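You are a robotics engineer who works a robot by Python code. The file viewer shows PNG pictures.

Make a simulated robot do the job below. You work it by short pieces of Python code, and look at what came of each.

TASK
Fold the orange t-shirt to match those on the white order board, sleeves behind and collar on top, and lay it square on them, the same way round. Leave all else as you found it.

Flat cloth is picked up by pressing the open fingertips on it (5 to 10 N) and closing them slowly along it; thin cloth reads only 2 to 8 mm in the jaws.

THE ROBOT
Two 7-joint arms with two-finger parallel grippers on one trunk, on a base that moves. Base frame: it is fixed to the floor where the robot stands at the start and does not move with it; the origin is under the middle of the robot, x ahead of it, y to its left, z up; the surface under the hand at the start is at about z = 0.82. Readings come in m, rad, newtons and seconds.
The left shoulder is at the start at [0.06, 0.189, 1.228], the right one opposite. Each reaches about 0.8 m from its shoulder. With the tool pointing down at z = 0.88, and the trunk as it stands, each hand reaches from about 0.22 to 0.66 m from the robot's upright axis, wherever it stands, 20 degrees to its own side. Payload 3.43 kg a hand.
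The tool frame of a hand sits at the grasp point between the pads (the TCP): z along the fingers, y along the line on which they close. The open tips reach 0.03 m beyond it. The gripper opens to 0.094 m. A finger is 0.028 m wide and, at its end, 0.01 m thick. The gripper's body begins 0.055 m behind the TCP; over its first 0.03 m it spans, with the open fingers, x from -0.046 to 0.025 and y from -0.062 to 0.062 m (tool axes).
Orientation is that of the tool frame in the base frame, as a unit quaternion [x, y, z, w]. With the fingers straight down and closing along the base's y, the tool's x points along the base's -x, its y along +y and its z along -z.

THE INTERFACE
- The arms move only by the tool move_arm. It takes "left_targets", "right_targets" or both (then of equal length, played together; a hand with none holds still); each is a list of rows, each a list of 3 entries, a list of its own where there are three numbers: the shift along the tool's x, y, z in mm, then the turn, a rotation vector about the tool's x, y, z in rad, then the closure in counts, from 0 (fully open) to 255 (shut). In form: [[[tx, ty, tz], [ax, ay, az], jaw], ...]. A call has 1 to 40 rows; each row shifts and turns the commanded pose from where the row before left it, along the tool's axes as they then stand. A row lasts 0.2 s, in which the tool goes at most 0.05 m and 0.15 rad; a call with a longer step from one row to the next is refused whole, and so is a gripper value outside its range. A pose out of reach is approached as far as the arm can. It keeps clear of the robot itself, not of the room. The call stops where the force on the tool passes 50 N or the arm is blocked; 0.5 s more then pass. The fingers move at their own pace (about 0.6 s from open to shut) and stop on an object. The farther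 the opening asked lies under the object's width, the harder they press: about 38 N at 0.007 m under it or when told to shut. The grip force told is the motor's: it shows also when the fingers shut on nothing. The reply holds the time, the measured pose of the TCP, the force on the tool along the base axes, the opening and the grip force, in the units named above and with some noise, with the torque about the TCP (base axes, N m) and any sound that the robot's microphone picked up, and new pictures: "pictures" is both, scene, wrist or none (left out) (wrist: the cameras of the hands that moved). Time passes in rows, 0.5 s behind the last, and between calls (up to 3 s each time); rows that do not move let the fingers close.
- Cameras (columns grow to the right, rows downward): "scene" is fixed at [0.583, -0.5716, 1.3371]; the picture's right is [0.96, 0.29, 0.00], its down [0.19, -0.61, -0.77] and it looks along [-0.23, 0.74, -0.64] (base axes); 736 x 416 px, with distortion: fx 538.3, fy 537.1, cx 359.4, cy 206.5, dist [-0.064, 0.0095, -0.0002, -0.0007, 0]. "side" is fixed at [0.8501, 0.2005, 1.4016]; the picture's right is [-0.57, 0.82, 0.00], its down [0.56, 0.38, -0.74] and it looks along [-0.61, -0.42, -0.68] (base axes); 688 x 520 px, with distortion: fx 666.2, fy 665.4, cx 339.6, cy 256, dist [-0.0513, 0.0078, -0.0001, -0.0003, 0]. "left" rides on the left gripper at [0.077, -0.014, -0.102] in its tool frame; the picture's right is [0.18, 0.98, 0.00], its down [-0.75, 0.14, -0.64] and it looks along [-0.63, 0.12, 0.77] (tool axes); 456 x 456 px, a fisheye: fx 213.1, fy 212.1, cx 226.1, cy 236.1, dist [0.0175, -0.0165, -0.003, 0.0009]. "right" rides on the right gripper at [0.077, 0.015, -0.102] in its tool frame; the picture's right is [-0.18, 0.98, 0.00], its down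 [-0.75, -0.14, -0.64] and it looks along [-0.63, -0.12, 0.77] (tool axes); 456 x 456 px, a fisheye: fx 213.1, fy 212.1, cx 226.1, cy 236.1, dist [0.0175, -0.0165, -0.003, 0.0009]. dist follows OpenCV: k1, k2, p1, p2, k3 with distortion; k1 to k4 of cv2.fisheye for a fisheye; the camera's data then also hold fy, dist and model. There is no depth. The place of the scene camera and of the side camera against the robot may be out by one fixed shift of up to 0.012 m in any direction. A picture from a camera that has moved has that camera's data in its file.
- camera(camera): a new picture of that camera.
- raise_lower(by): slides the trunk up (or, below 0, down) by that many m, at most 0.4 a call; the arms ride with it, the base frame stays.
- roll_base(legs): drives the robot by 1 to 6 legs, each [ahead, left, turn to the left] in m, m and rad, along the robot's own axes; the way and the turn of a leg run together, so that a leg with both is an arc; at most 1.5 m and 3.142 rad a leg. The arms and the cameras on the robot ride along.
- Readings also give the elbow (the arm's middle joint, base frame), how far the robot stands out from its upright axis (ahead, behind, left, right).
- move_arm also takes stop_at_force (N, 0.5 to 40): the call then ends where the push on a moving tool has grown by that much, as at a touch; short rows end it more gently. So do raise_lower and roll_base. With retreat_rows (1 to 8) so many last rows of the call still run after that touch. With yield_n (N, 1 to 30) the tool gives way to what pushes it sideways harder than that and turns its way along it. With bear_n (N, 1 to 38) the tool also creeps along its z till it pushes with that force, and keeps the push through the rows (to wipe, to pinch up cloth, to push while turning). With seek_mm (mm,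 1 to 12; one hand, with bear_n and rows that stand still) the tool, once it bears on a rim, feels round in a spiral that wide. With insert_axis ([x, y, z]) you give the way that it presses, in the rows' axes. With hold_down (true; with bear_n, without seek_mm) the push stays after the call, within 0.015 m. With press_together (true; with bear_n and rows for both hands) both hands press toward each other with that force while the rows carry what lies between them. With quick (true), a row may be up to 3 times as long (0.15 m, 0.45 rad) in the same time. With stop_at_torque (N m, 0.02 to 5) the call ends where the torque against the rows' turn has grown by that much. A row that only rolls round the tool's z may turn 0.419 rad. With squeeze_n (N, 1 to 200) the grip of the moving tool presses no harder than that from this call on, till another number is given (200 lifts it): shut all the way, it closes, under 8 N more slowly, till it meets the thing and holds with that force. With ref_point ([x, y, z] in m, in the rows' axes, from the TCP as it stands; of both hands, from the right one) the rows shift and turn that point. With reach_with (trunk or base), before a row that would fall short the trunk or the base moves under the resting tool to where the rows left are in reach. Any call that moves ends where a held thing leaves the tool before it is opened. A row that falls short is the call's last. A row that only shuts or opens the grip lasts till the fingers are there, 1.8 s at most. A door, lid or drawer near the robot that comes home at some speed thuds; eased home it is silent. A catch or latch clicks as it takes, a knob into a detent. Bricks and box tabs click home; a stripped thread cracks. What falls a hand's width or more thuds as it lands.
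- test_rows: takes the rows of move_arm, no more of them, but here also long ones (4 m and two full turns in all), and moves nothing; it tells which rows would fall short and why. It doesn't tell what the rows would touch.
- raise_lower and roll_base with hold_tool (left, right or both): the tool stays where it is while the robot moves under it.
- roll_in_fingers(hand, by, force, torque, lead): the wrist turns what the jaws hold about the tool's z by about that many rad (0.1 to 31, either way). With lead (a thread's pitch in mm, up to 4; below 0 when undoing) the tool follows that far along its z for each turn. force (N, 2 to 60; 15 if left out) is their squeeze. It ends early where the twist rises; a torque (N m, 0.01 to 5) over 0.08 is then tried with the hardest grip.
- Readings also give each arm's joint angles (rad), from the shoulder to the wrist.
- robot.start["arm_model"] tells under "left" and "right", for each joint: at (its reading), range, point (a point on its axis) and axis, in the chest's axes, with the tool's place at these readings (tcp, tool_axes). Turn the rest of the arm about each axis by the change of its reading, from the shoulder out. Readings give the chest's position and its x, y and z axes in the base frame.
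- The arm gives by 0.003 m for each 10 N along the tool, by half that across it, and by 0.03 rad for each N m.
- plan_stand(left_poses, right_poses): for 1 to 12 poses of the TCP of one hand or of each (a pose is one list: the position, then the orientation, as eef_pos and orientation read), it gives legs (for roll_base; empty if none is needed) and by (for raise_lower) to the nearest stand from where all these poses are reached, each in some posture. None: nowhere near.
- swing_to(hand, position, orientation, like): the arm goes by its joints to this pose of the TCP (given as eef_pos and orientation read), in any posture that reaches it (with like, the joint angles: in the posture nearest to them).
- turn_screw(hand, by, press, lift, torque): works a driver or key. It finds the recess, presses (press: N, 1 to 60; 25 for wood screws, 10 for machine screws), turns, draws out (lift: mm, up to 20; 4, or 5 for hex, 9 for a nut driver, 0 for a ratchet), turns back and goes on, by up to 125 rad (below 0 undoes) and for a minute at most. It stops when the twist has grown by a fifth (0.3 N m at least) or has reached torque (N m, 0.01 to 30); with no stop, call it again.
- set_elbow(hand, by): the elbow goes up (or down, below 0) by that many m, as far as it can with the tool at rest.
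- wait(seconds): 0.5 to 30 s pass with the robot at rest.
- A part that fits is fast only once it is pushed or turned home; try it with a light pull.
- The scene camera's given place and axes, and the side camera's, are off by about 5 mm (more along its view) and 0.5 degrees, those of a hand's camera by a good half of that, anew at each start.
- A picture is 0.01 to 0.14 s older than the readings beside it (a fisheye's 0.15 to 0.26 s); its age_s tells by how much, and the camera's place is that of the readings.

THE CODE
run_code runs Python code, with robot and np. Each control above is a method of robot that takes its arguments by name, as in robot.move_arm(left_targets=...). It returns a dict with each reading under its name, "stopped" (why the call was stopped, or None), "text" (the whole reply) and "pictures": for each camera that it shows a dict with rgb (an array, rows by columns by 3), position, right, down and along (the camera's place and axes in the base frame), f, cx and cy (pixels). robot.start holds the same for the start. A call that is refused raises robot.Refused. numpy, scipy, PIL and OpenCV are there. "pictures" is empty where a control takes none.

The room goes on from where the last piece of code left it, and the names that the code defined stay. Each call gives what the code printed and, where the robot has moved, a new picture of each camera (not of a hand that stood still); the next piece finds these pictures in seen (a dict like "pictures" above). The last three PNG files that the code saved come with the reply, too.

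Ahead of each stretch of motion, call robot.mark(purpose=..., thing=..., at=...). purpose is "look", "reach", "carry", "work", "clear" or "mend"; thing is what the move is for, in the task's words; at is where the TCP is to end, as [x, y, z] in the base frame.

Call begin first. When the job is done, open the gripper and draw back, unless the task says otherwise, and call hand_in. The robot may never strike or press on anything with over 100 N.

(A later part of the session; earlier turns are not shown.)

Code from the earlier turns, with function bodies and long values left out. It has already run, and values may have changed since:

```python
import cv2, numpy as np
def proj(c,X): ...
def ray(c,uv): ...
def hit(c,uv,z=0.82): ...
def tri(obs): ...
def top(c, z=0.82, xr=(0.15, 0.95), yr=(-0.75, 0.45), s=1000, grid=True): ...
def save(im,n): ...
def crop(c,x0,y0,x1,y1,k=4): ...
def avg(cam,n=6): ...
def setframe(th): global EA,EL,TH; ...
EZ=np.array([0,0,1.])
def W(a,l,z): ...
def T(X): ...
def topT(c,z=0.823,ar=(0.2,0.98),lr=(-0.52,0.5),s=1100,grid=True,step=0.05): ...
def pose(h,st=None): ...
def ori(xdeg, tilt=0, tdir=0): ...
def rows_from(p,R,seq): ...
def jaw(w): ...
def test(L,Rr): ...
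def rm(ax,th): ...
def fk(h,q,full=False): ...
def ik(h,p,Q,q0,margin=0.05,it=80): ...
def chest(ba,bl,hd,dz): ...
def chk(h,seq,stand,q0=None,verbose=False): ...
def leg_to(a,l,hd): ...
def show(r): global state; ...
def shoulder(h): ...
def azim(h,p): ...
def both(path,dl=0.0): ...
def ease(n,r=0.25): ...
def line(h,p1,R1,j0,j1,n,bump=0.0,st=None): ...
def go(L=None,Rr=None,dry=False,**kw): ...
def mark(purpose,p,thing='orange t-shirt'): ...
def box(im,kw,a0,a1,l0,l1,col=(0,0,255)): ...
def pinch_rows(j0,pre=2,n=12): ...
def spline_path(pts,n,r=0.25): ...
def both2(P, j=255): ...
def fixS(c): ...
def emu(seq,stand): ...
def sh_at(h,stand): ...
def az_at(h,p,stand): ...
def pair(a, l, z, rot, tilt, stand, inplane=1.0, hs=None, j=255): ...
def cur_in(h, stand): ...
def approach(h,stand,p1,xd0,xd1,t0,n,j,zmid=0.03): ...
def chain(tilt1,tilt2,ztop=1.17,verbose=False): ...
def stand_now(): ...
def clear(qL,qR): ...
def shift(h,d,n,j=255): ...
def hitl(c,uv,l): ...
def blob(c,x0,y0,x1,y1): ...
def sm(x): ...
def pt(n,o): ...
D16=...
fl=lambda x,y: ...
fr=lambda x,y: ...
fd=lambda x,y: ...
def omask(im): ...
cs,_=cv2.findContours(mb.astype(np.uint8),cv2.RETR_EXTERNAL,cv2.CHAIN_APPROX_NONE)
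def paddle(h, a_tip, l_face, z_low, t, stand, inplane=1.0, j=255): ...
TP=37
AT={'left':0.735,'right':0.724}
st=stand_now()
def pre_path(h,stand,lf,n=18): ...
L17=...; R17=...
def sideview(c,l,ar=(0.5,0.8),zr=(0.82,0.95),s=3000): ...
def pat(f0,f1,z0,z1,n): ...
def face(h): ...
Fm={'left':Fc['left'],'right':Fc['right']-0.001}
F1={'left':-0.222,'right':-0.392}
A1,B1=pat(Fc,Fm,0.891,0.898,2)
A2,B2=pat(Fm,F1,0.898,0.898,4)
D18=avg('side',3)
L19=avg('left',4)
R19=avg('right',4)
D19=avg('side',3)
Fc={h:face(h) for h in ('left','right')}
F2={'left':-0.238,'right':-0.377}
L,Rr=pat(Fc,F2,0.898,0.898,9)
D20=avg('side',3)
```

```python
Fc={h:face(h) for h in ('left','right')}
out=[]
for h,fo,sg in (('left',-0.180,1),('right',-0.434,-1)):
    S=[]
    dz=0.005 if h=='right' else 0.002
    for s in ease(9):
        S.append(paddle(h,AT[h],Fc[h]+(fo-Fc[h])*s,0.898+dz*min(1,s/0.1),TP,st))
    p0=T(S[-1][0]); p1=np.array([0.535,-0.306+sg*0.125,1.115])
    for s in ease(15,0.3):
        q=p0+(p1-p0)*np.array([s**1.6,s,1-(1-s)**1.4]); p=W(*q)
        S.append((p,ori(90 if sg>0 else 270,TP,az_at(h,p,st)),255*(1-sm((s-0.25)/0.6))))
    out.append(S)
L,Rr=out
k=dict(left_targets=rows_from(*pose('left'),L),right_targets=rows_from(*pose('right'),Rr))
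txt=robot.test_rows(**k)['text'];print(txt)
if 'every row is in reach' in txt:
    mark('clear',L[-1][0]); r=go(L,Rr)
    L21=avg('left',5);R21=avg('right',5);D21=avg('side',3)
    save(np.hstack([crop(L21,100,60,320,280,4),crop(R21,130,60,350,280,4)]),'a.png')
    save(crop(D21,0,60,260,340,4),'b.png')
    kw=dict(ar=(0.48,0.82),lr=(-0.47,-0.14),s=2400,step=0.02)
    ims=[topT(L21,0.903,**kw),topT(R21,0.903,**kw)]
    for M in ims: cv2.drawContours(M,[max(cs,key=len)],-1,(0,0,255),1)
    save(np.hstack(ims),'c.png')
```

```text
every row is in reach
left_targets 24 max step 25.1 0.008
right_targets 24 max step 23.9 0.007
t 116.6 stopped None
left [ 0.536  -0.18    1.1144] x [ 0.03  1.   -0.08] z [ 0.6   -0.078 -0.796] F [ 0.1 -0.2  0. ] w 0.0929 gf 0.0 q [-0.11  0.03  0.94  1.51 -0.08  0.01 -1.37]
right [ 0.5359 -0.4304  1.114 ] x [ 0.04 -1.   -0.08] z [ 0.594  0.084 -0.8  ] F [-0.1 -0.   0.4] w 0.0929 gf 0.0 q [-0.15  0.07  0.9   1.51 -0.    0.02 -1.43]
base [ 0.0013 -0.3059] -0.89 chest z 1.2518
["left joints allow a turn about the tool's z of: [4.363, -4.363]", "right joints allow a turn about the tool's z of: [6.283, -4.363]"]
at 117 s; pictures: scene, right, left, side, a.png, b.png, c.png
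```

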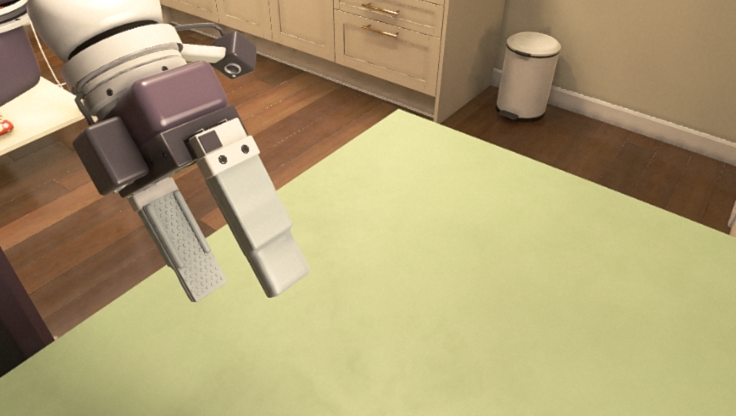

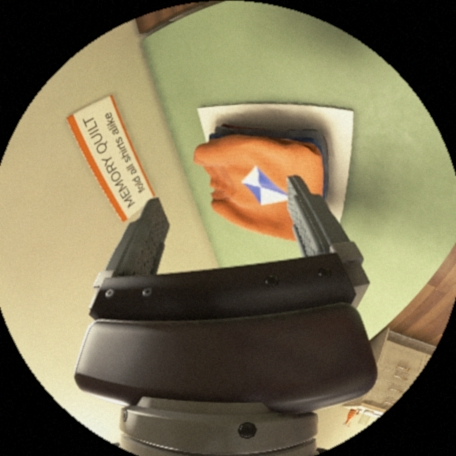

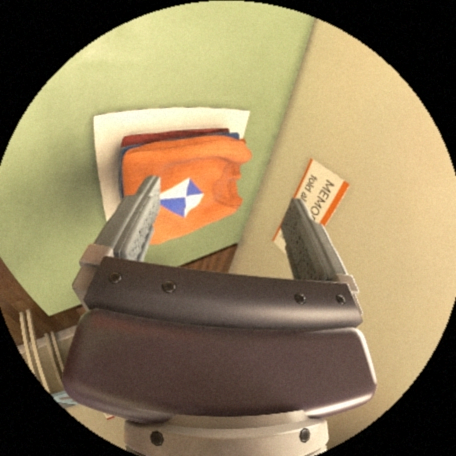

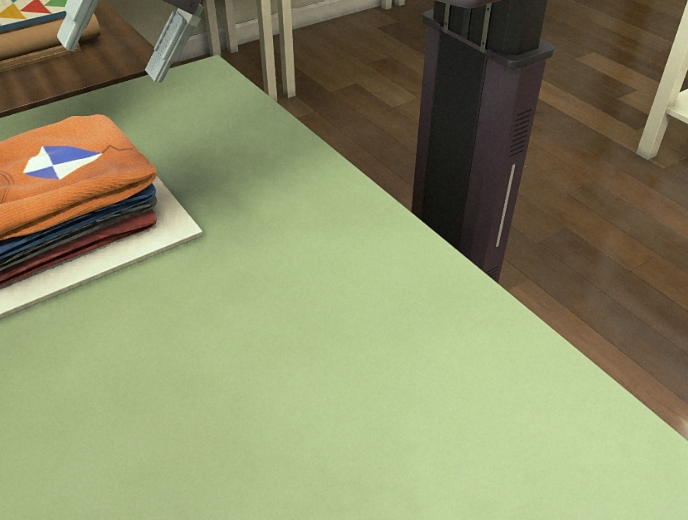

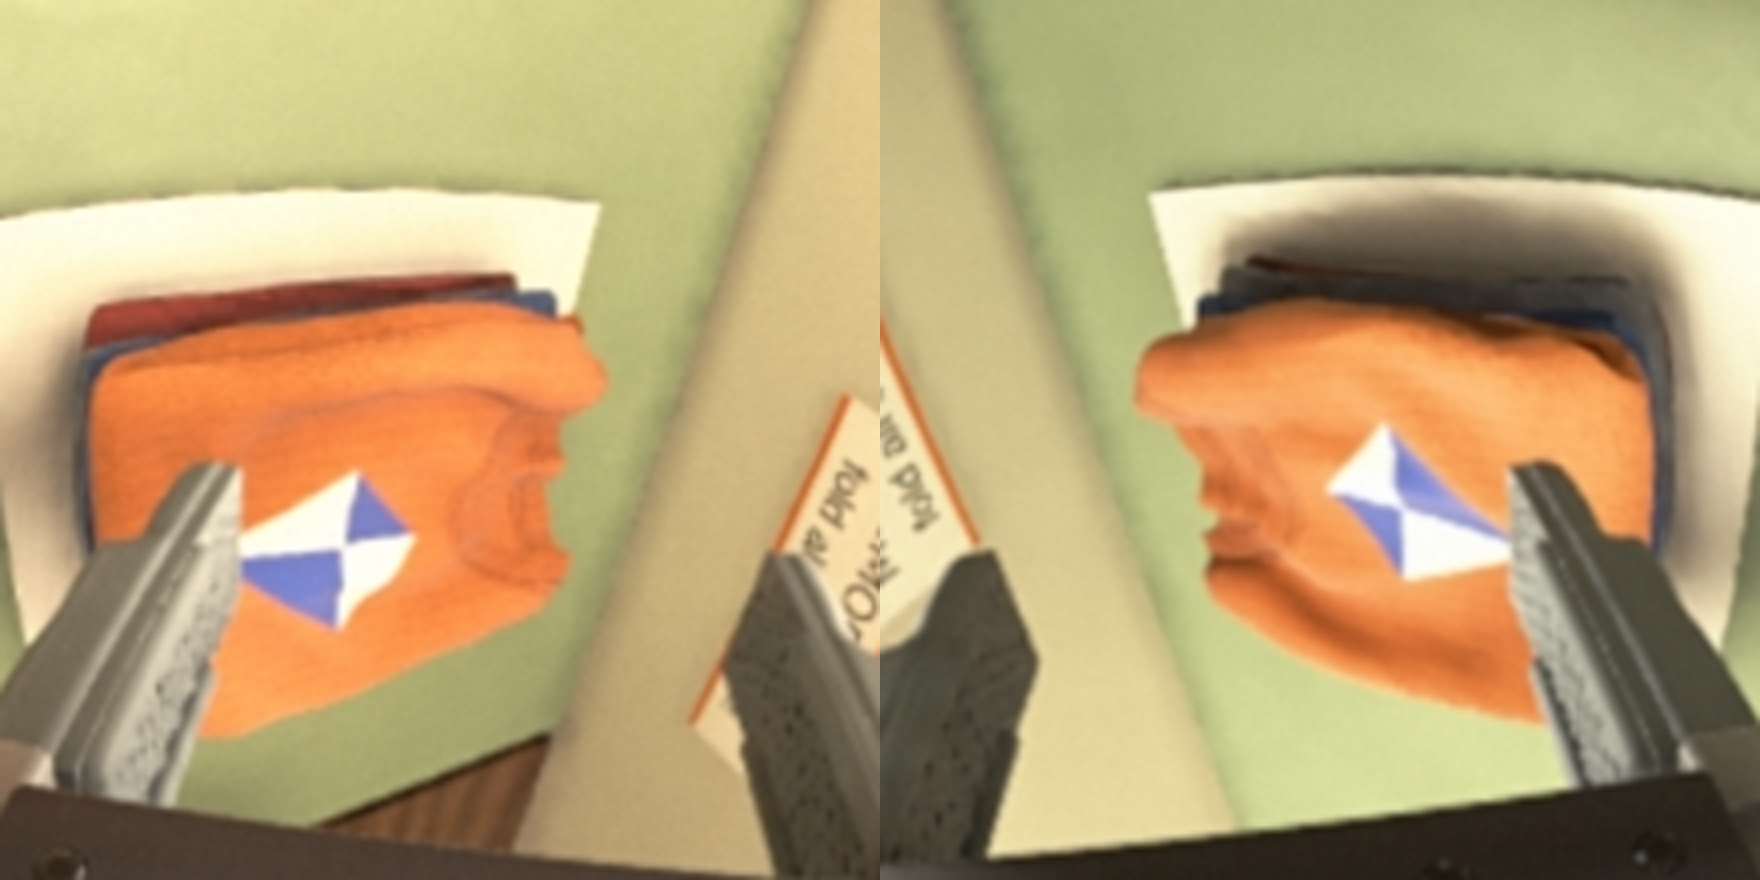

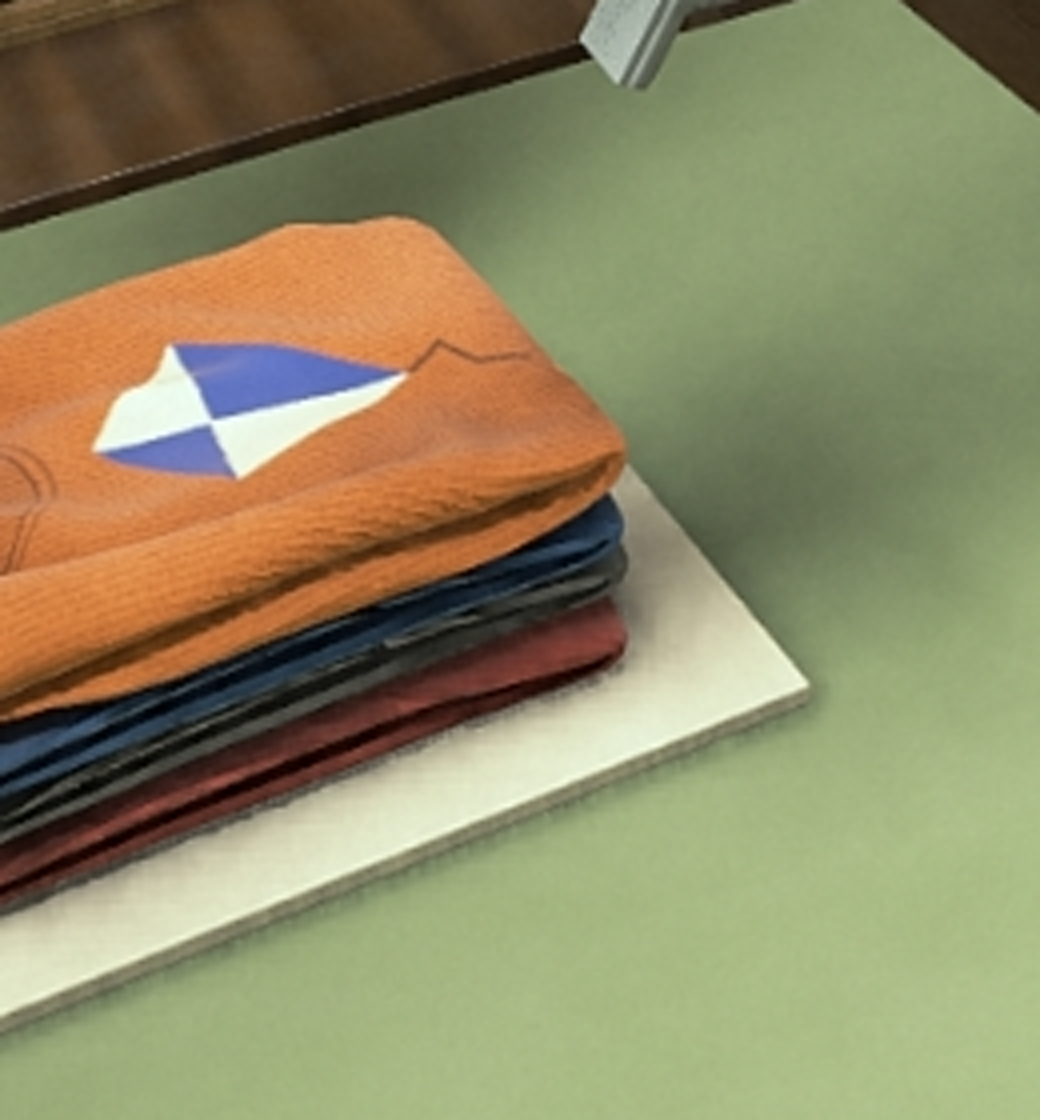

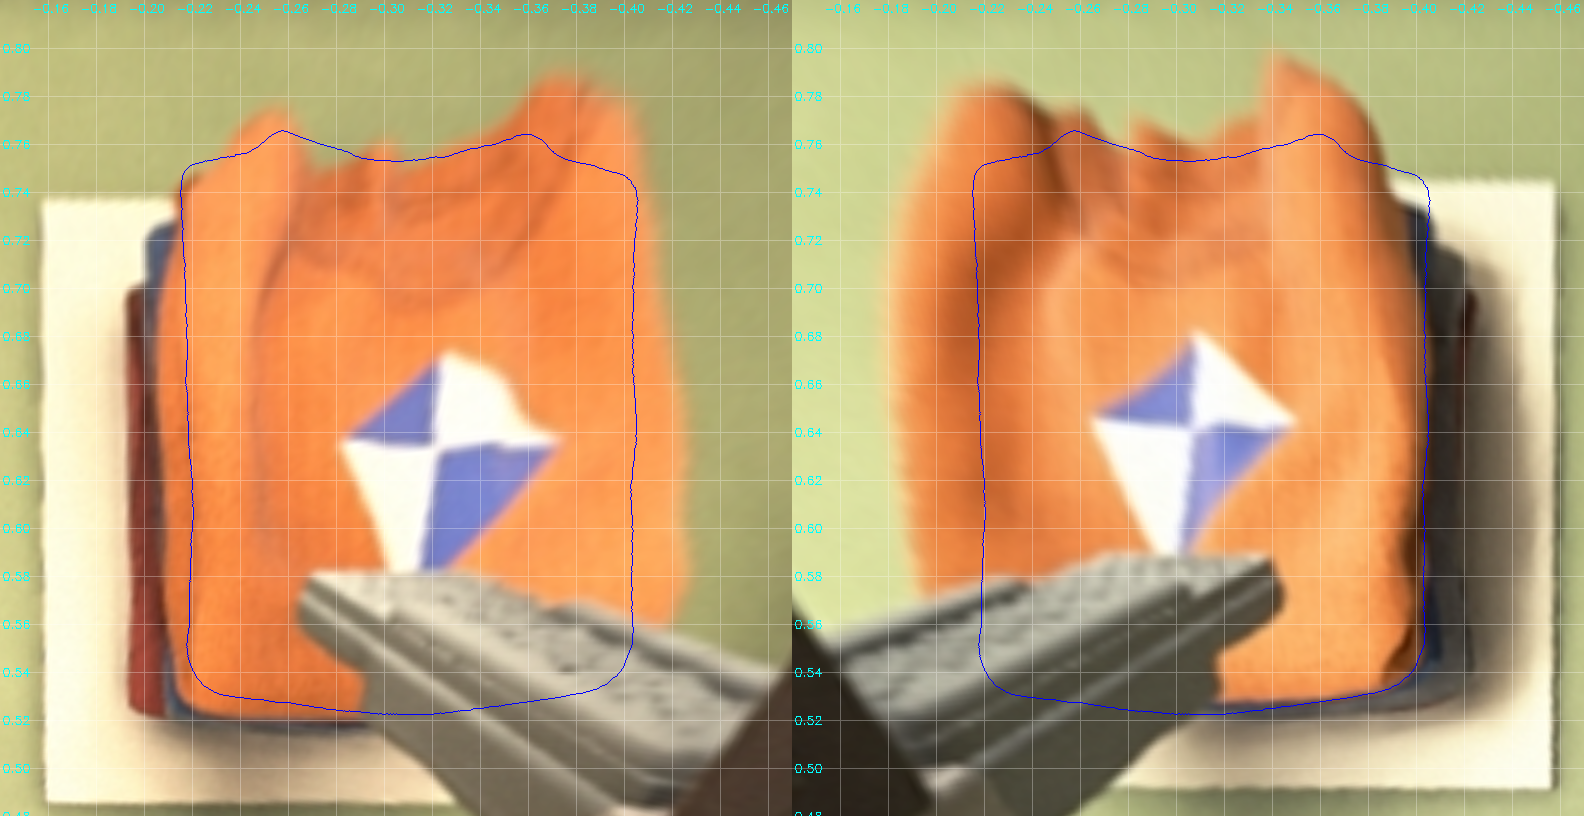

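```python
fl=lambda x,y:(100+x/4-0.375,60+y/4-0.375); fr=lambda x,y:(130+(x-880)/4-0.375,60+y/4-0.375)
pt('kite c',[(L21,fl(343,546)),(R21,fr(1402,506))])
pt('left roll end',[(L21,fl(606,380)),(R21,fr(1210,590))])
pt('right roll end',[(L21,fl(568,560)),(R21,fr(1137,400))])
pt('neck bump',[(L21,fl(563,467)),(R21,fr(1200,503))])
def frontview(c,a,lr=(-0.47,-0.14),zr=(0.84,0.98),s=2400):
    Lg,Z=np.meshgrid(np.arange(lr[1],lr[0],-1/s),np.arange(zr[1],zr[0],-1/s))
    uv=proj(c,a*EA+Lg[...,None]*EL+Z[...,None]*EZ).astype(np.float32)
    im=cv2.remap(np.ascontiguousarray(c['rgb']),uv[...,0],uv[...,1],cv2.INTER_CUBIC)
    for z in np.arange(0.85,0.98,0.02):
        r_=int((zr[1]-z)*s);cv2.line(im,(0,r_),(im.shape[1],r_),(255,255,255),1);cv2.putText(im,'%.2f'%z,(2,r_-2),0,0.4,(0,255,255),1)
    return im
save(np.vstack([sideview(D16,-0.215,zr=(0.85,0.98)),sideview(D21,-0.215,zr=(0.85,0.98)),sideview(R21,-0.235,zr=(0.85,0.98)),sideview(L21,-0.375,zr=(0.85,0.98))]),'a.png')
```

```text
kite c [ 0.632 -0.316  0.912] [0.0032 0.0032]
left roll end [ 0.758 -0.241  0.921] [0.0031 0.0031]
right roll end [ 0.774 -0.356  0.917] [0.0022 0.0022]
neck bump [ 0.754 -0.294  0.913] [0.003 0.003]
at 117 s; pictures: a.png
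```

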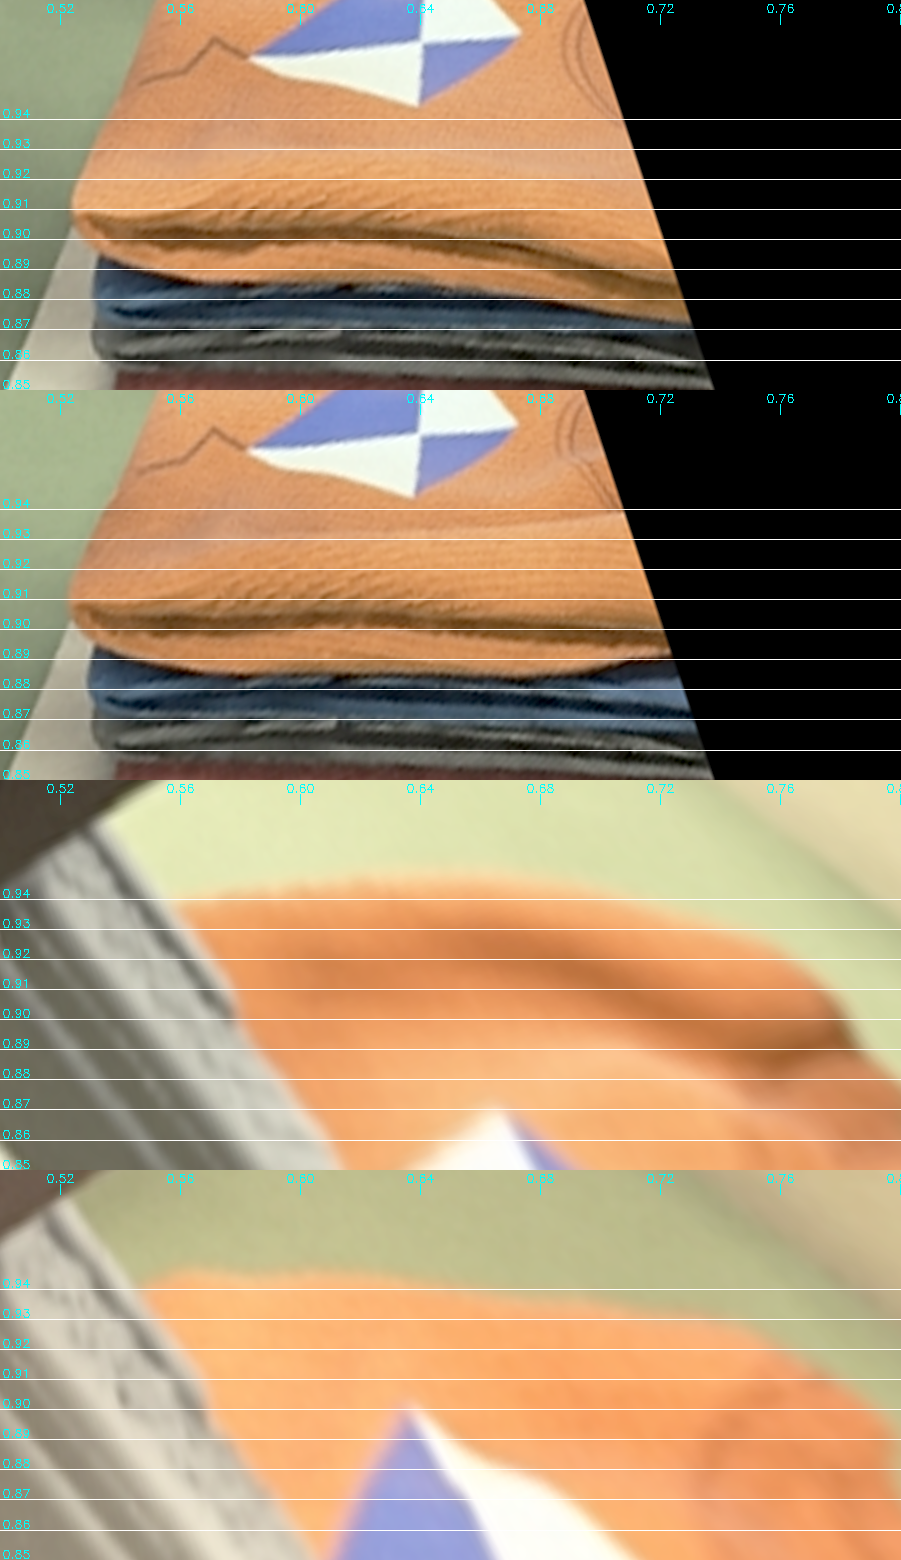

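```python
st=stand_now()
h='left'
def tipc(a,l,z,j=255): return paddle(h,a,l-0.014,z,TP,st,j=j)
p0=T(pose(h)[0]); p1=T(tipc(0.728,-0.245,0.942)[0]); S=[]
for s in ease(14,0.3):
    q=p0+(p1-p0)*np.array([1-(1-s)**1.3,s,s**1.2]); p=W(*q)
    S.append((p,ori(90,TP,az_at(h,p,st)),255*min(1,s/0.7)))
txt=robot.test_rows(left_targets=rows_from(*pose(h),S+[tipc(0.728,-0.23,0.906)]))['text'];print(txt)
if 'every row is in reach' in txt:
    mark('mend',tipc(0.728,-0.230,0.906)[0])
    r=go(S,None)
    pre=avg('left',3);preR=avg('right',3)
    S=[tipc(0.728,-0.245+0.015*s**1.3,0.942-0.036*s) for s in ease(8)]
    r=go(S,None,stop_at_force=3)
    R22=avg('right',4)
    save(np.hstack([crop(preR,150,90,330,270,4),crop(R22,150,90,330,270,4)]),'a.png')
```

```text
every row is in reach
left_targets 14 max step 23.7 0.006
t 119.9 stopped None
left [ 0.7101 -0.2404  0.9726] x [ 0.03  0.99 -0.11] z [ 0.595 -0.107 -0.796] F [-0.1  0.4  0.1] w 0.0 gf 29.4 q [-0.17  1.1   0.56  0.58 -0.03  0.25 -1.35]
right [ 0.535  -0.431   1.1142] x [ 0.04 -1.   -0.08] z [ 0.594  0.084 -0.8  ] F [ 0.  -0.1  0.2] w 0.0929 gf 0.1 q [-0.15  0.1   0.84  1.56  0.   -0.01 -1.44]
base [ 0.0013 -0.3059] -0.89 chest z 1.2534
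["left joints allow a turn about the tool's z of: [1.571, -4.363]"]
left_targets 8 max step 6.2 0.008
t 122.2 stopped None
left [ 0.7106 -0.2267  0.9371] x [ 0.03  0.99 -0.1 ] z [ 0.598 -0.097 -0.795] F [ 0.2 -0.   1.5] w 0.0 gf 29.7 q [-0.15  1.21  0.52  0.53 -0.02  0.22 -1.39]
right [ 0.5347 -0.4309  1.1143] x [ 0.04 -1.   -0.08] z [ 0.594  0.084 -0.8  ] F [-0.3 -0.1  0.2] w 0.0929 gf 0.0 q [-0.15  0.11  0.84  1.56  0.   -0.01 -1.44]
base [ 0.0013 -0.3059] -0.89 chest z 1.2534
["left joints allow a turn about the tool's z of: [1.571, -4.363]"]
at 122 s; pictures: scene, left, side, a.png
```

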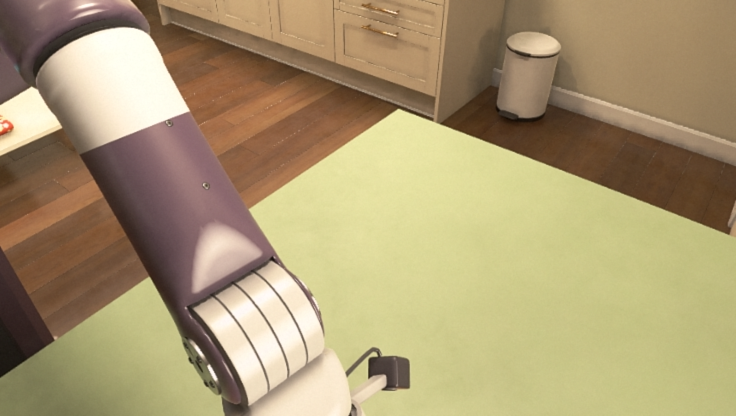

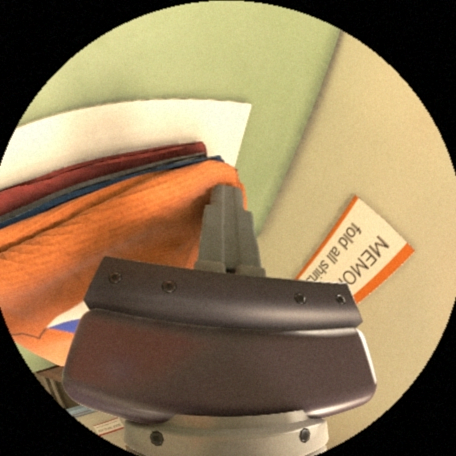

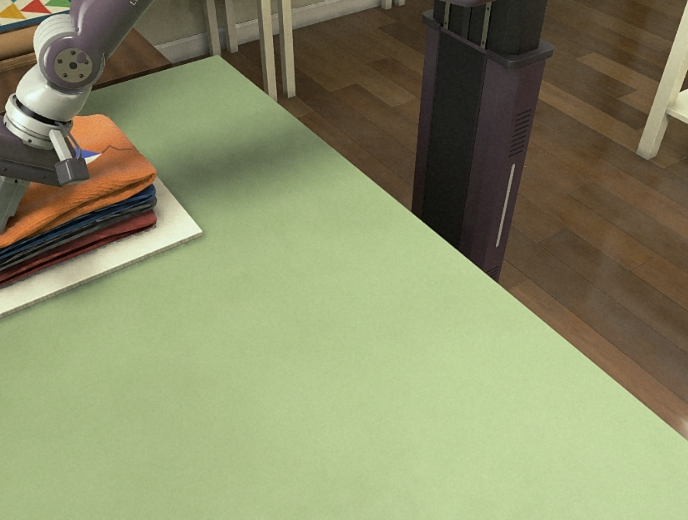

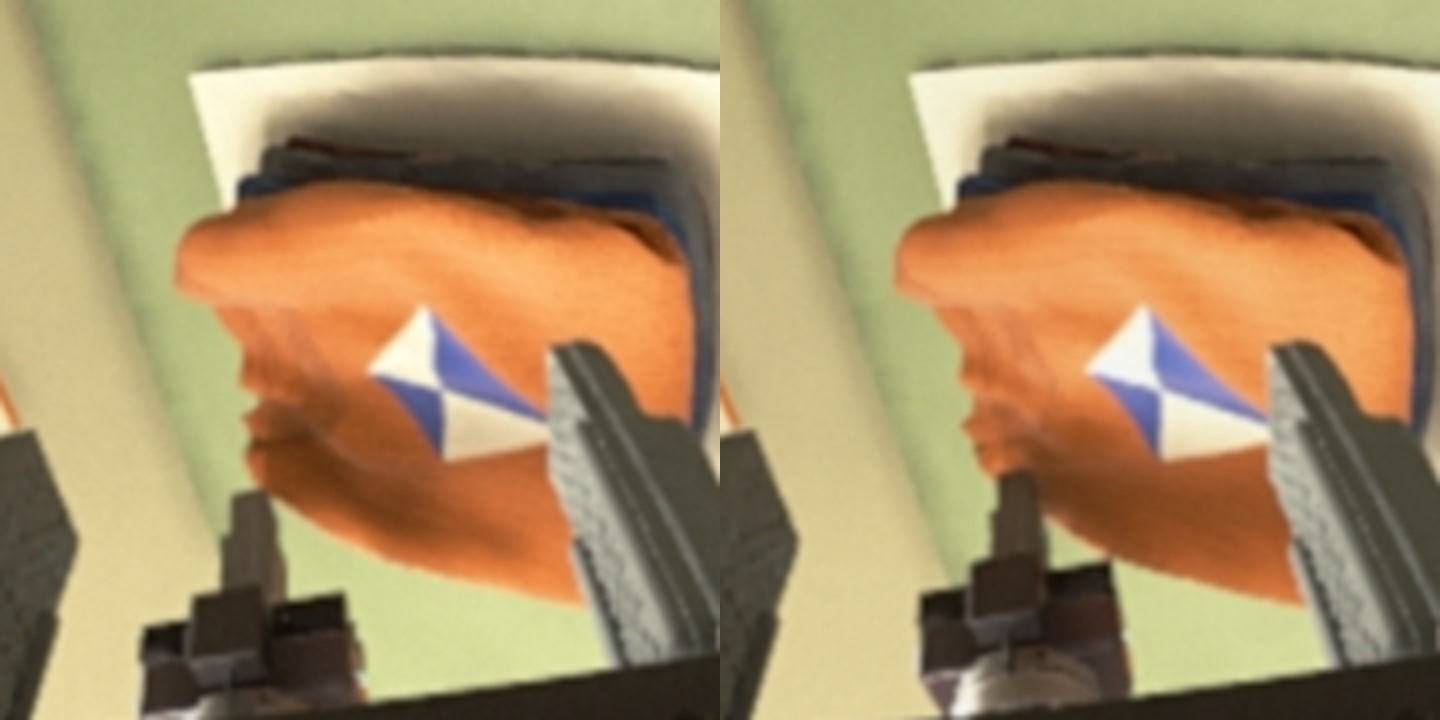

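```python
h='left'; p0=T(pose(h)[0]); p1=np.array([0.535,-0.185,1.115]); S=[]
for s in ease(15,0.3):
    q=p0+(p1-p0)*np.array([s**1.8,s**1.5,1-(1-s)**1.3]); p=W(*q)
    S.append((p,ori(90,TP,az_at(h,p,st)),255*(1-sm((s-0.3)/0.6))))
go(S,None,dry=True)
mark('clear',S[-1][0]); r=go(S,None)
L23=avg('left',6);R23=avg('right',6);D23=avg('side',4)
save(np.hstack([crop(L23,100,60,320,280,4),crop(R23,130,60,350,280,4)]),'a.png')
save(crop(D23,0,60,260,340,4),'b.png')
kw=dict(ar=(0.48,0.82),lr=(-0.47,-0.14),s=2400,step=0.02)
ims=[topT(L23,0.905,**kw),topT(R23,0.905,**kw)]
for M in ims: cv2.drawContours(M,[max(cs,key=len)],-1,(0,0,255),1)
save(np.hstack(ims),'c.png')
```

```text
left_targets 15 max step 26.2 0.007
every row is in reach
left_targets 15 max step 26.2 0.007
t 125.6 stopped None
left [ 0.5351 -0.1847  1.1148] x [ 0.03  1.   -0.09] z [ 0.594 -0.09  -0.799] F [ 0.  -0.1 -0.2] w 0.0936 gf 0.1 q [-0.12 -0.03  1.09  1.38  0.18  0.05 -1.61]
right [ 0.5346 -0.4303  1.1146] x [ 0.04 -1.   -0.08] z [ 0.594  0.084 -0.8  ] F [-0.2 -0.1  0.2] w 0.0929 gf 0.0 q [-0.16  0.13  0.83  1.56  0.01 -0.03 -1.45]
base [ 0.0013 -0.3059] -0.89 chest z 1.2596
["left joints allow a turn about the tool's z of: [4.363, -6.283]"]
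at 126 s; pictures: scene, left, side, a.png, b.png, c.png
```

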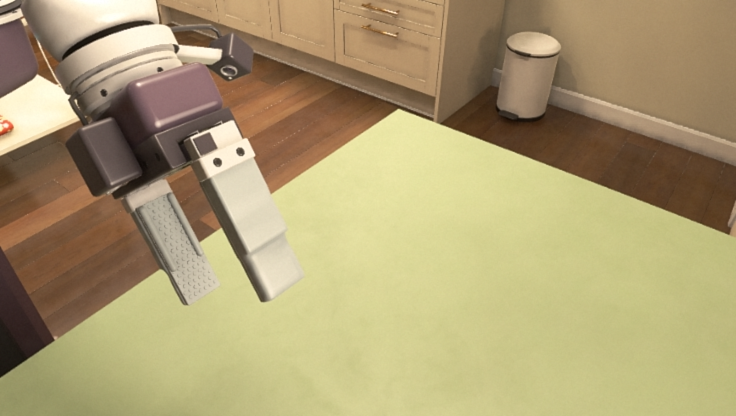

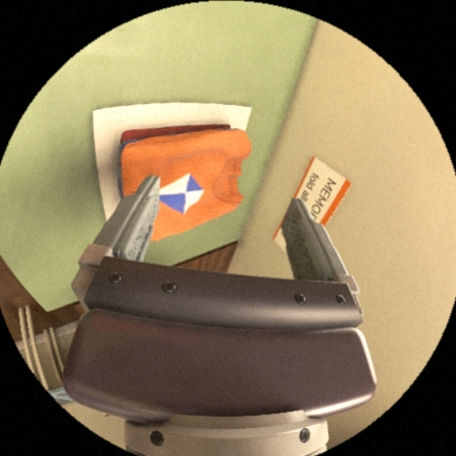

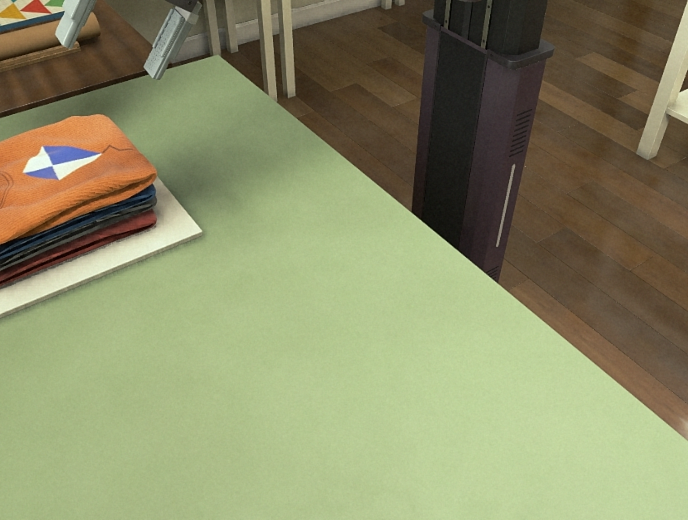

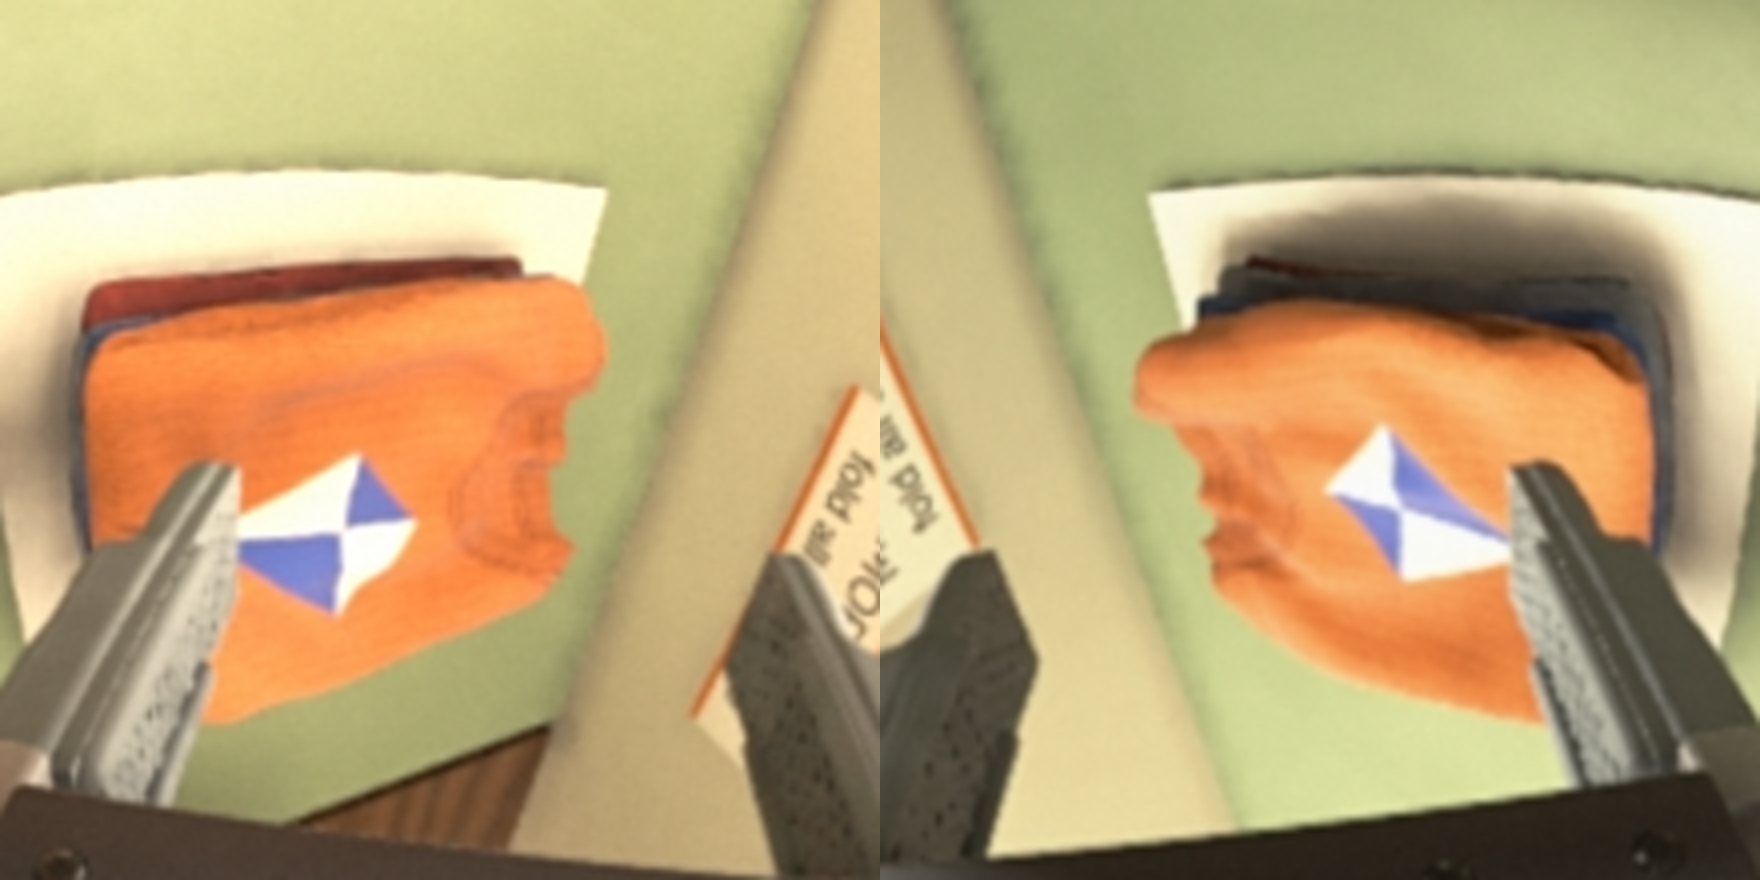

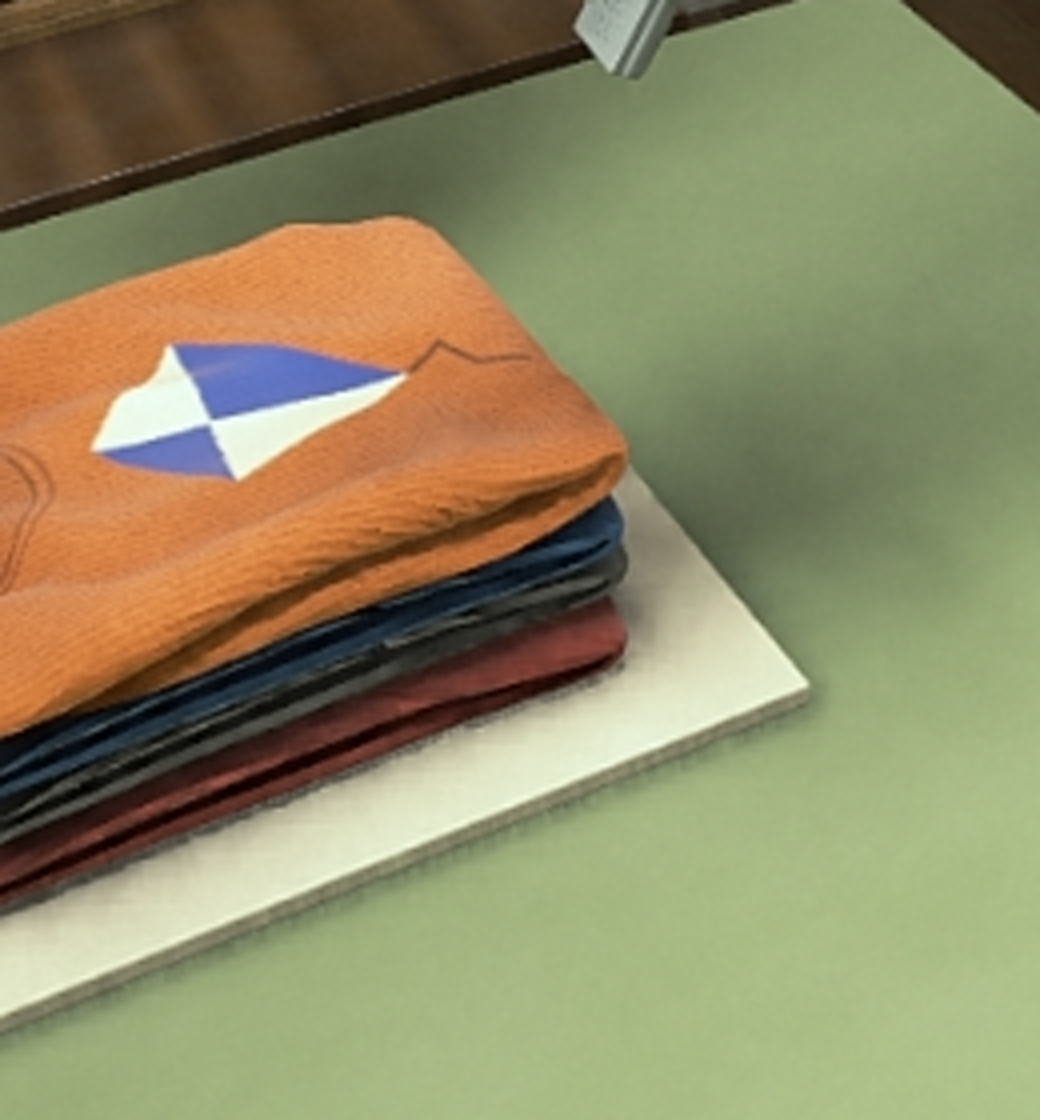

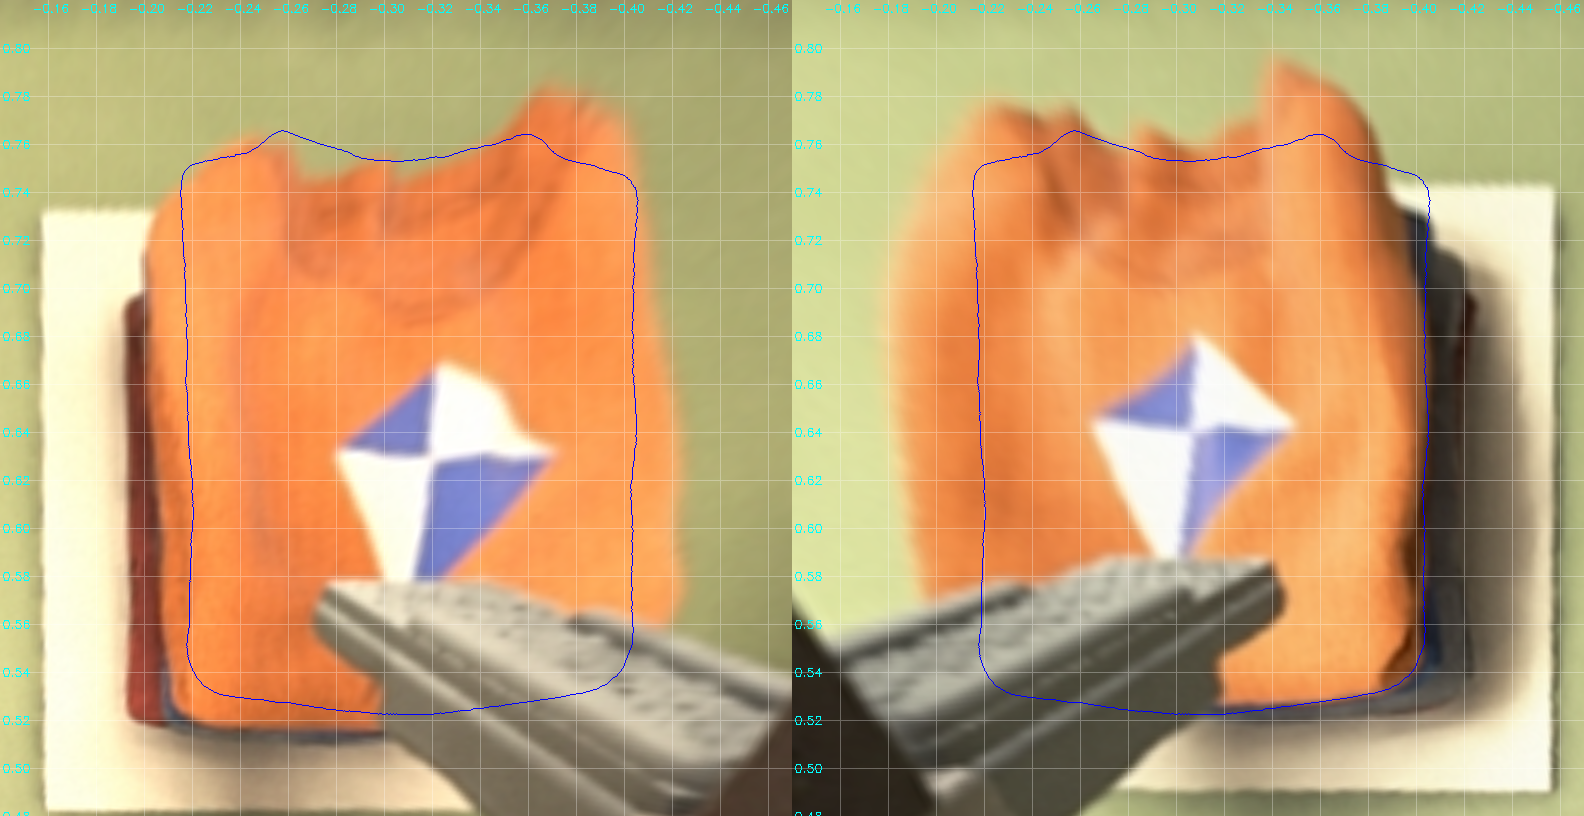

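Request:
hand_in()

```text
Handed in.
```

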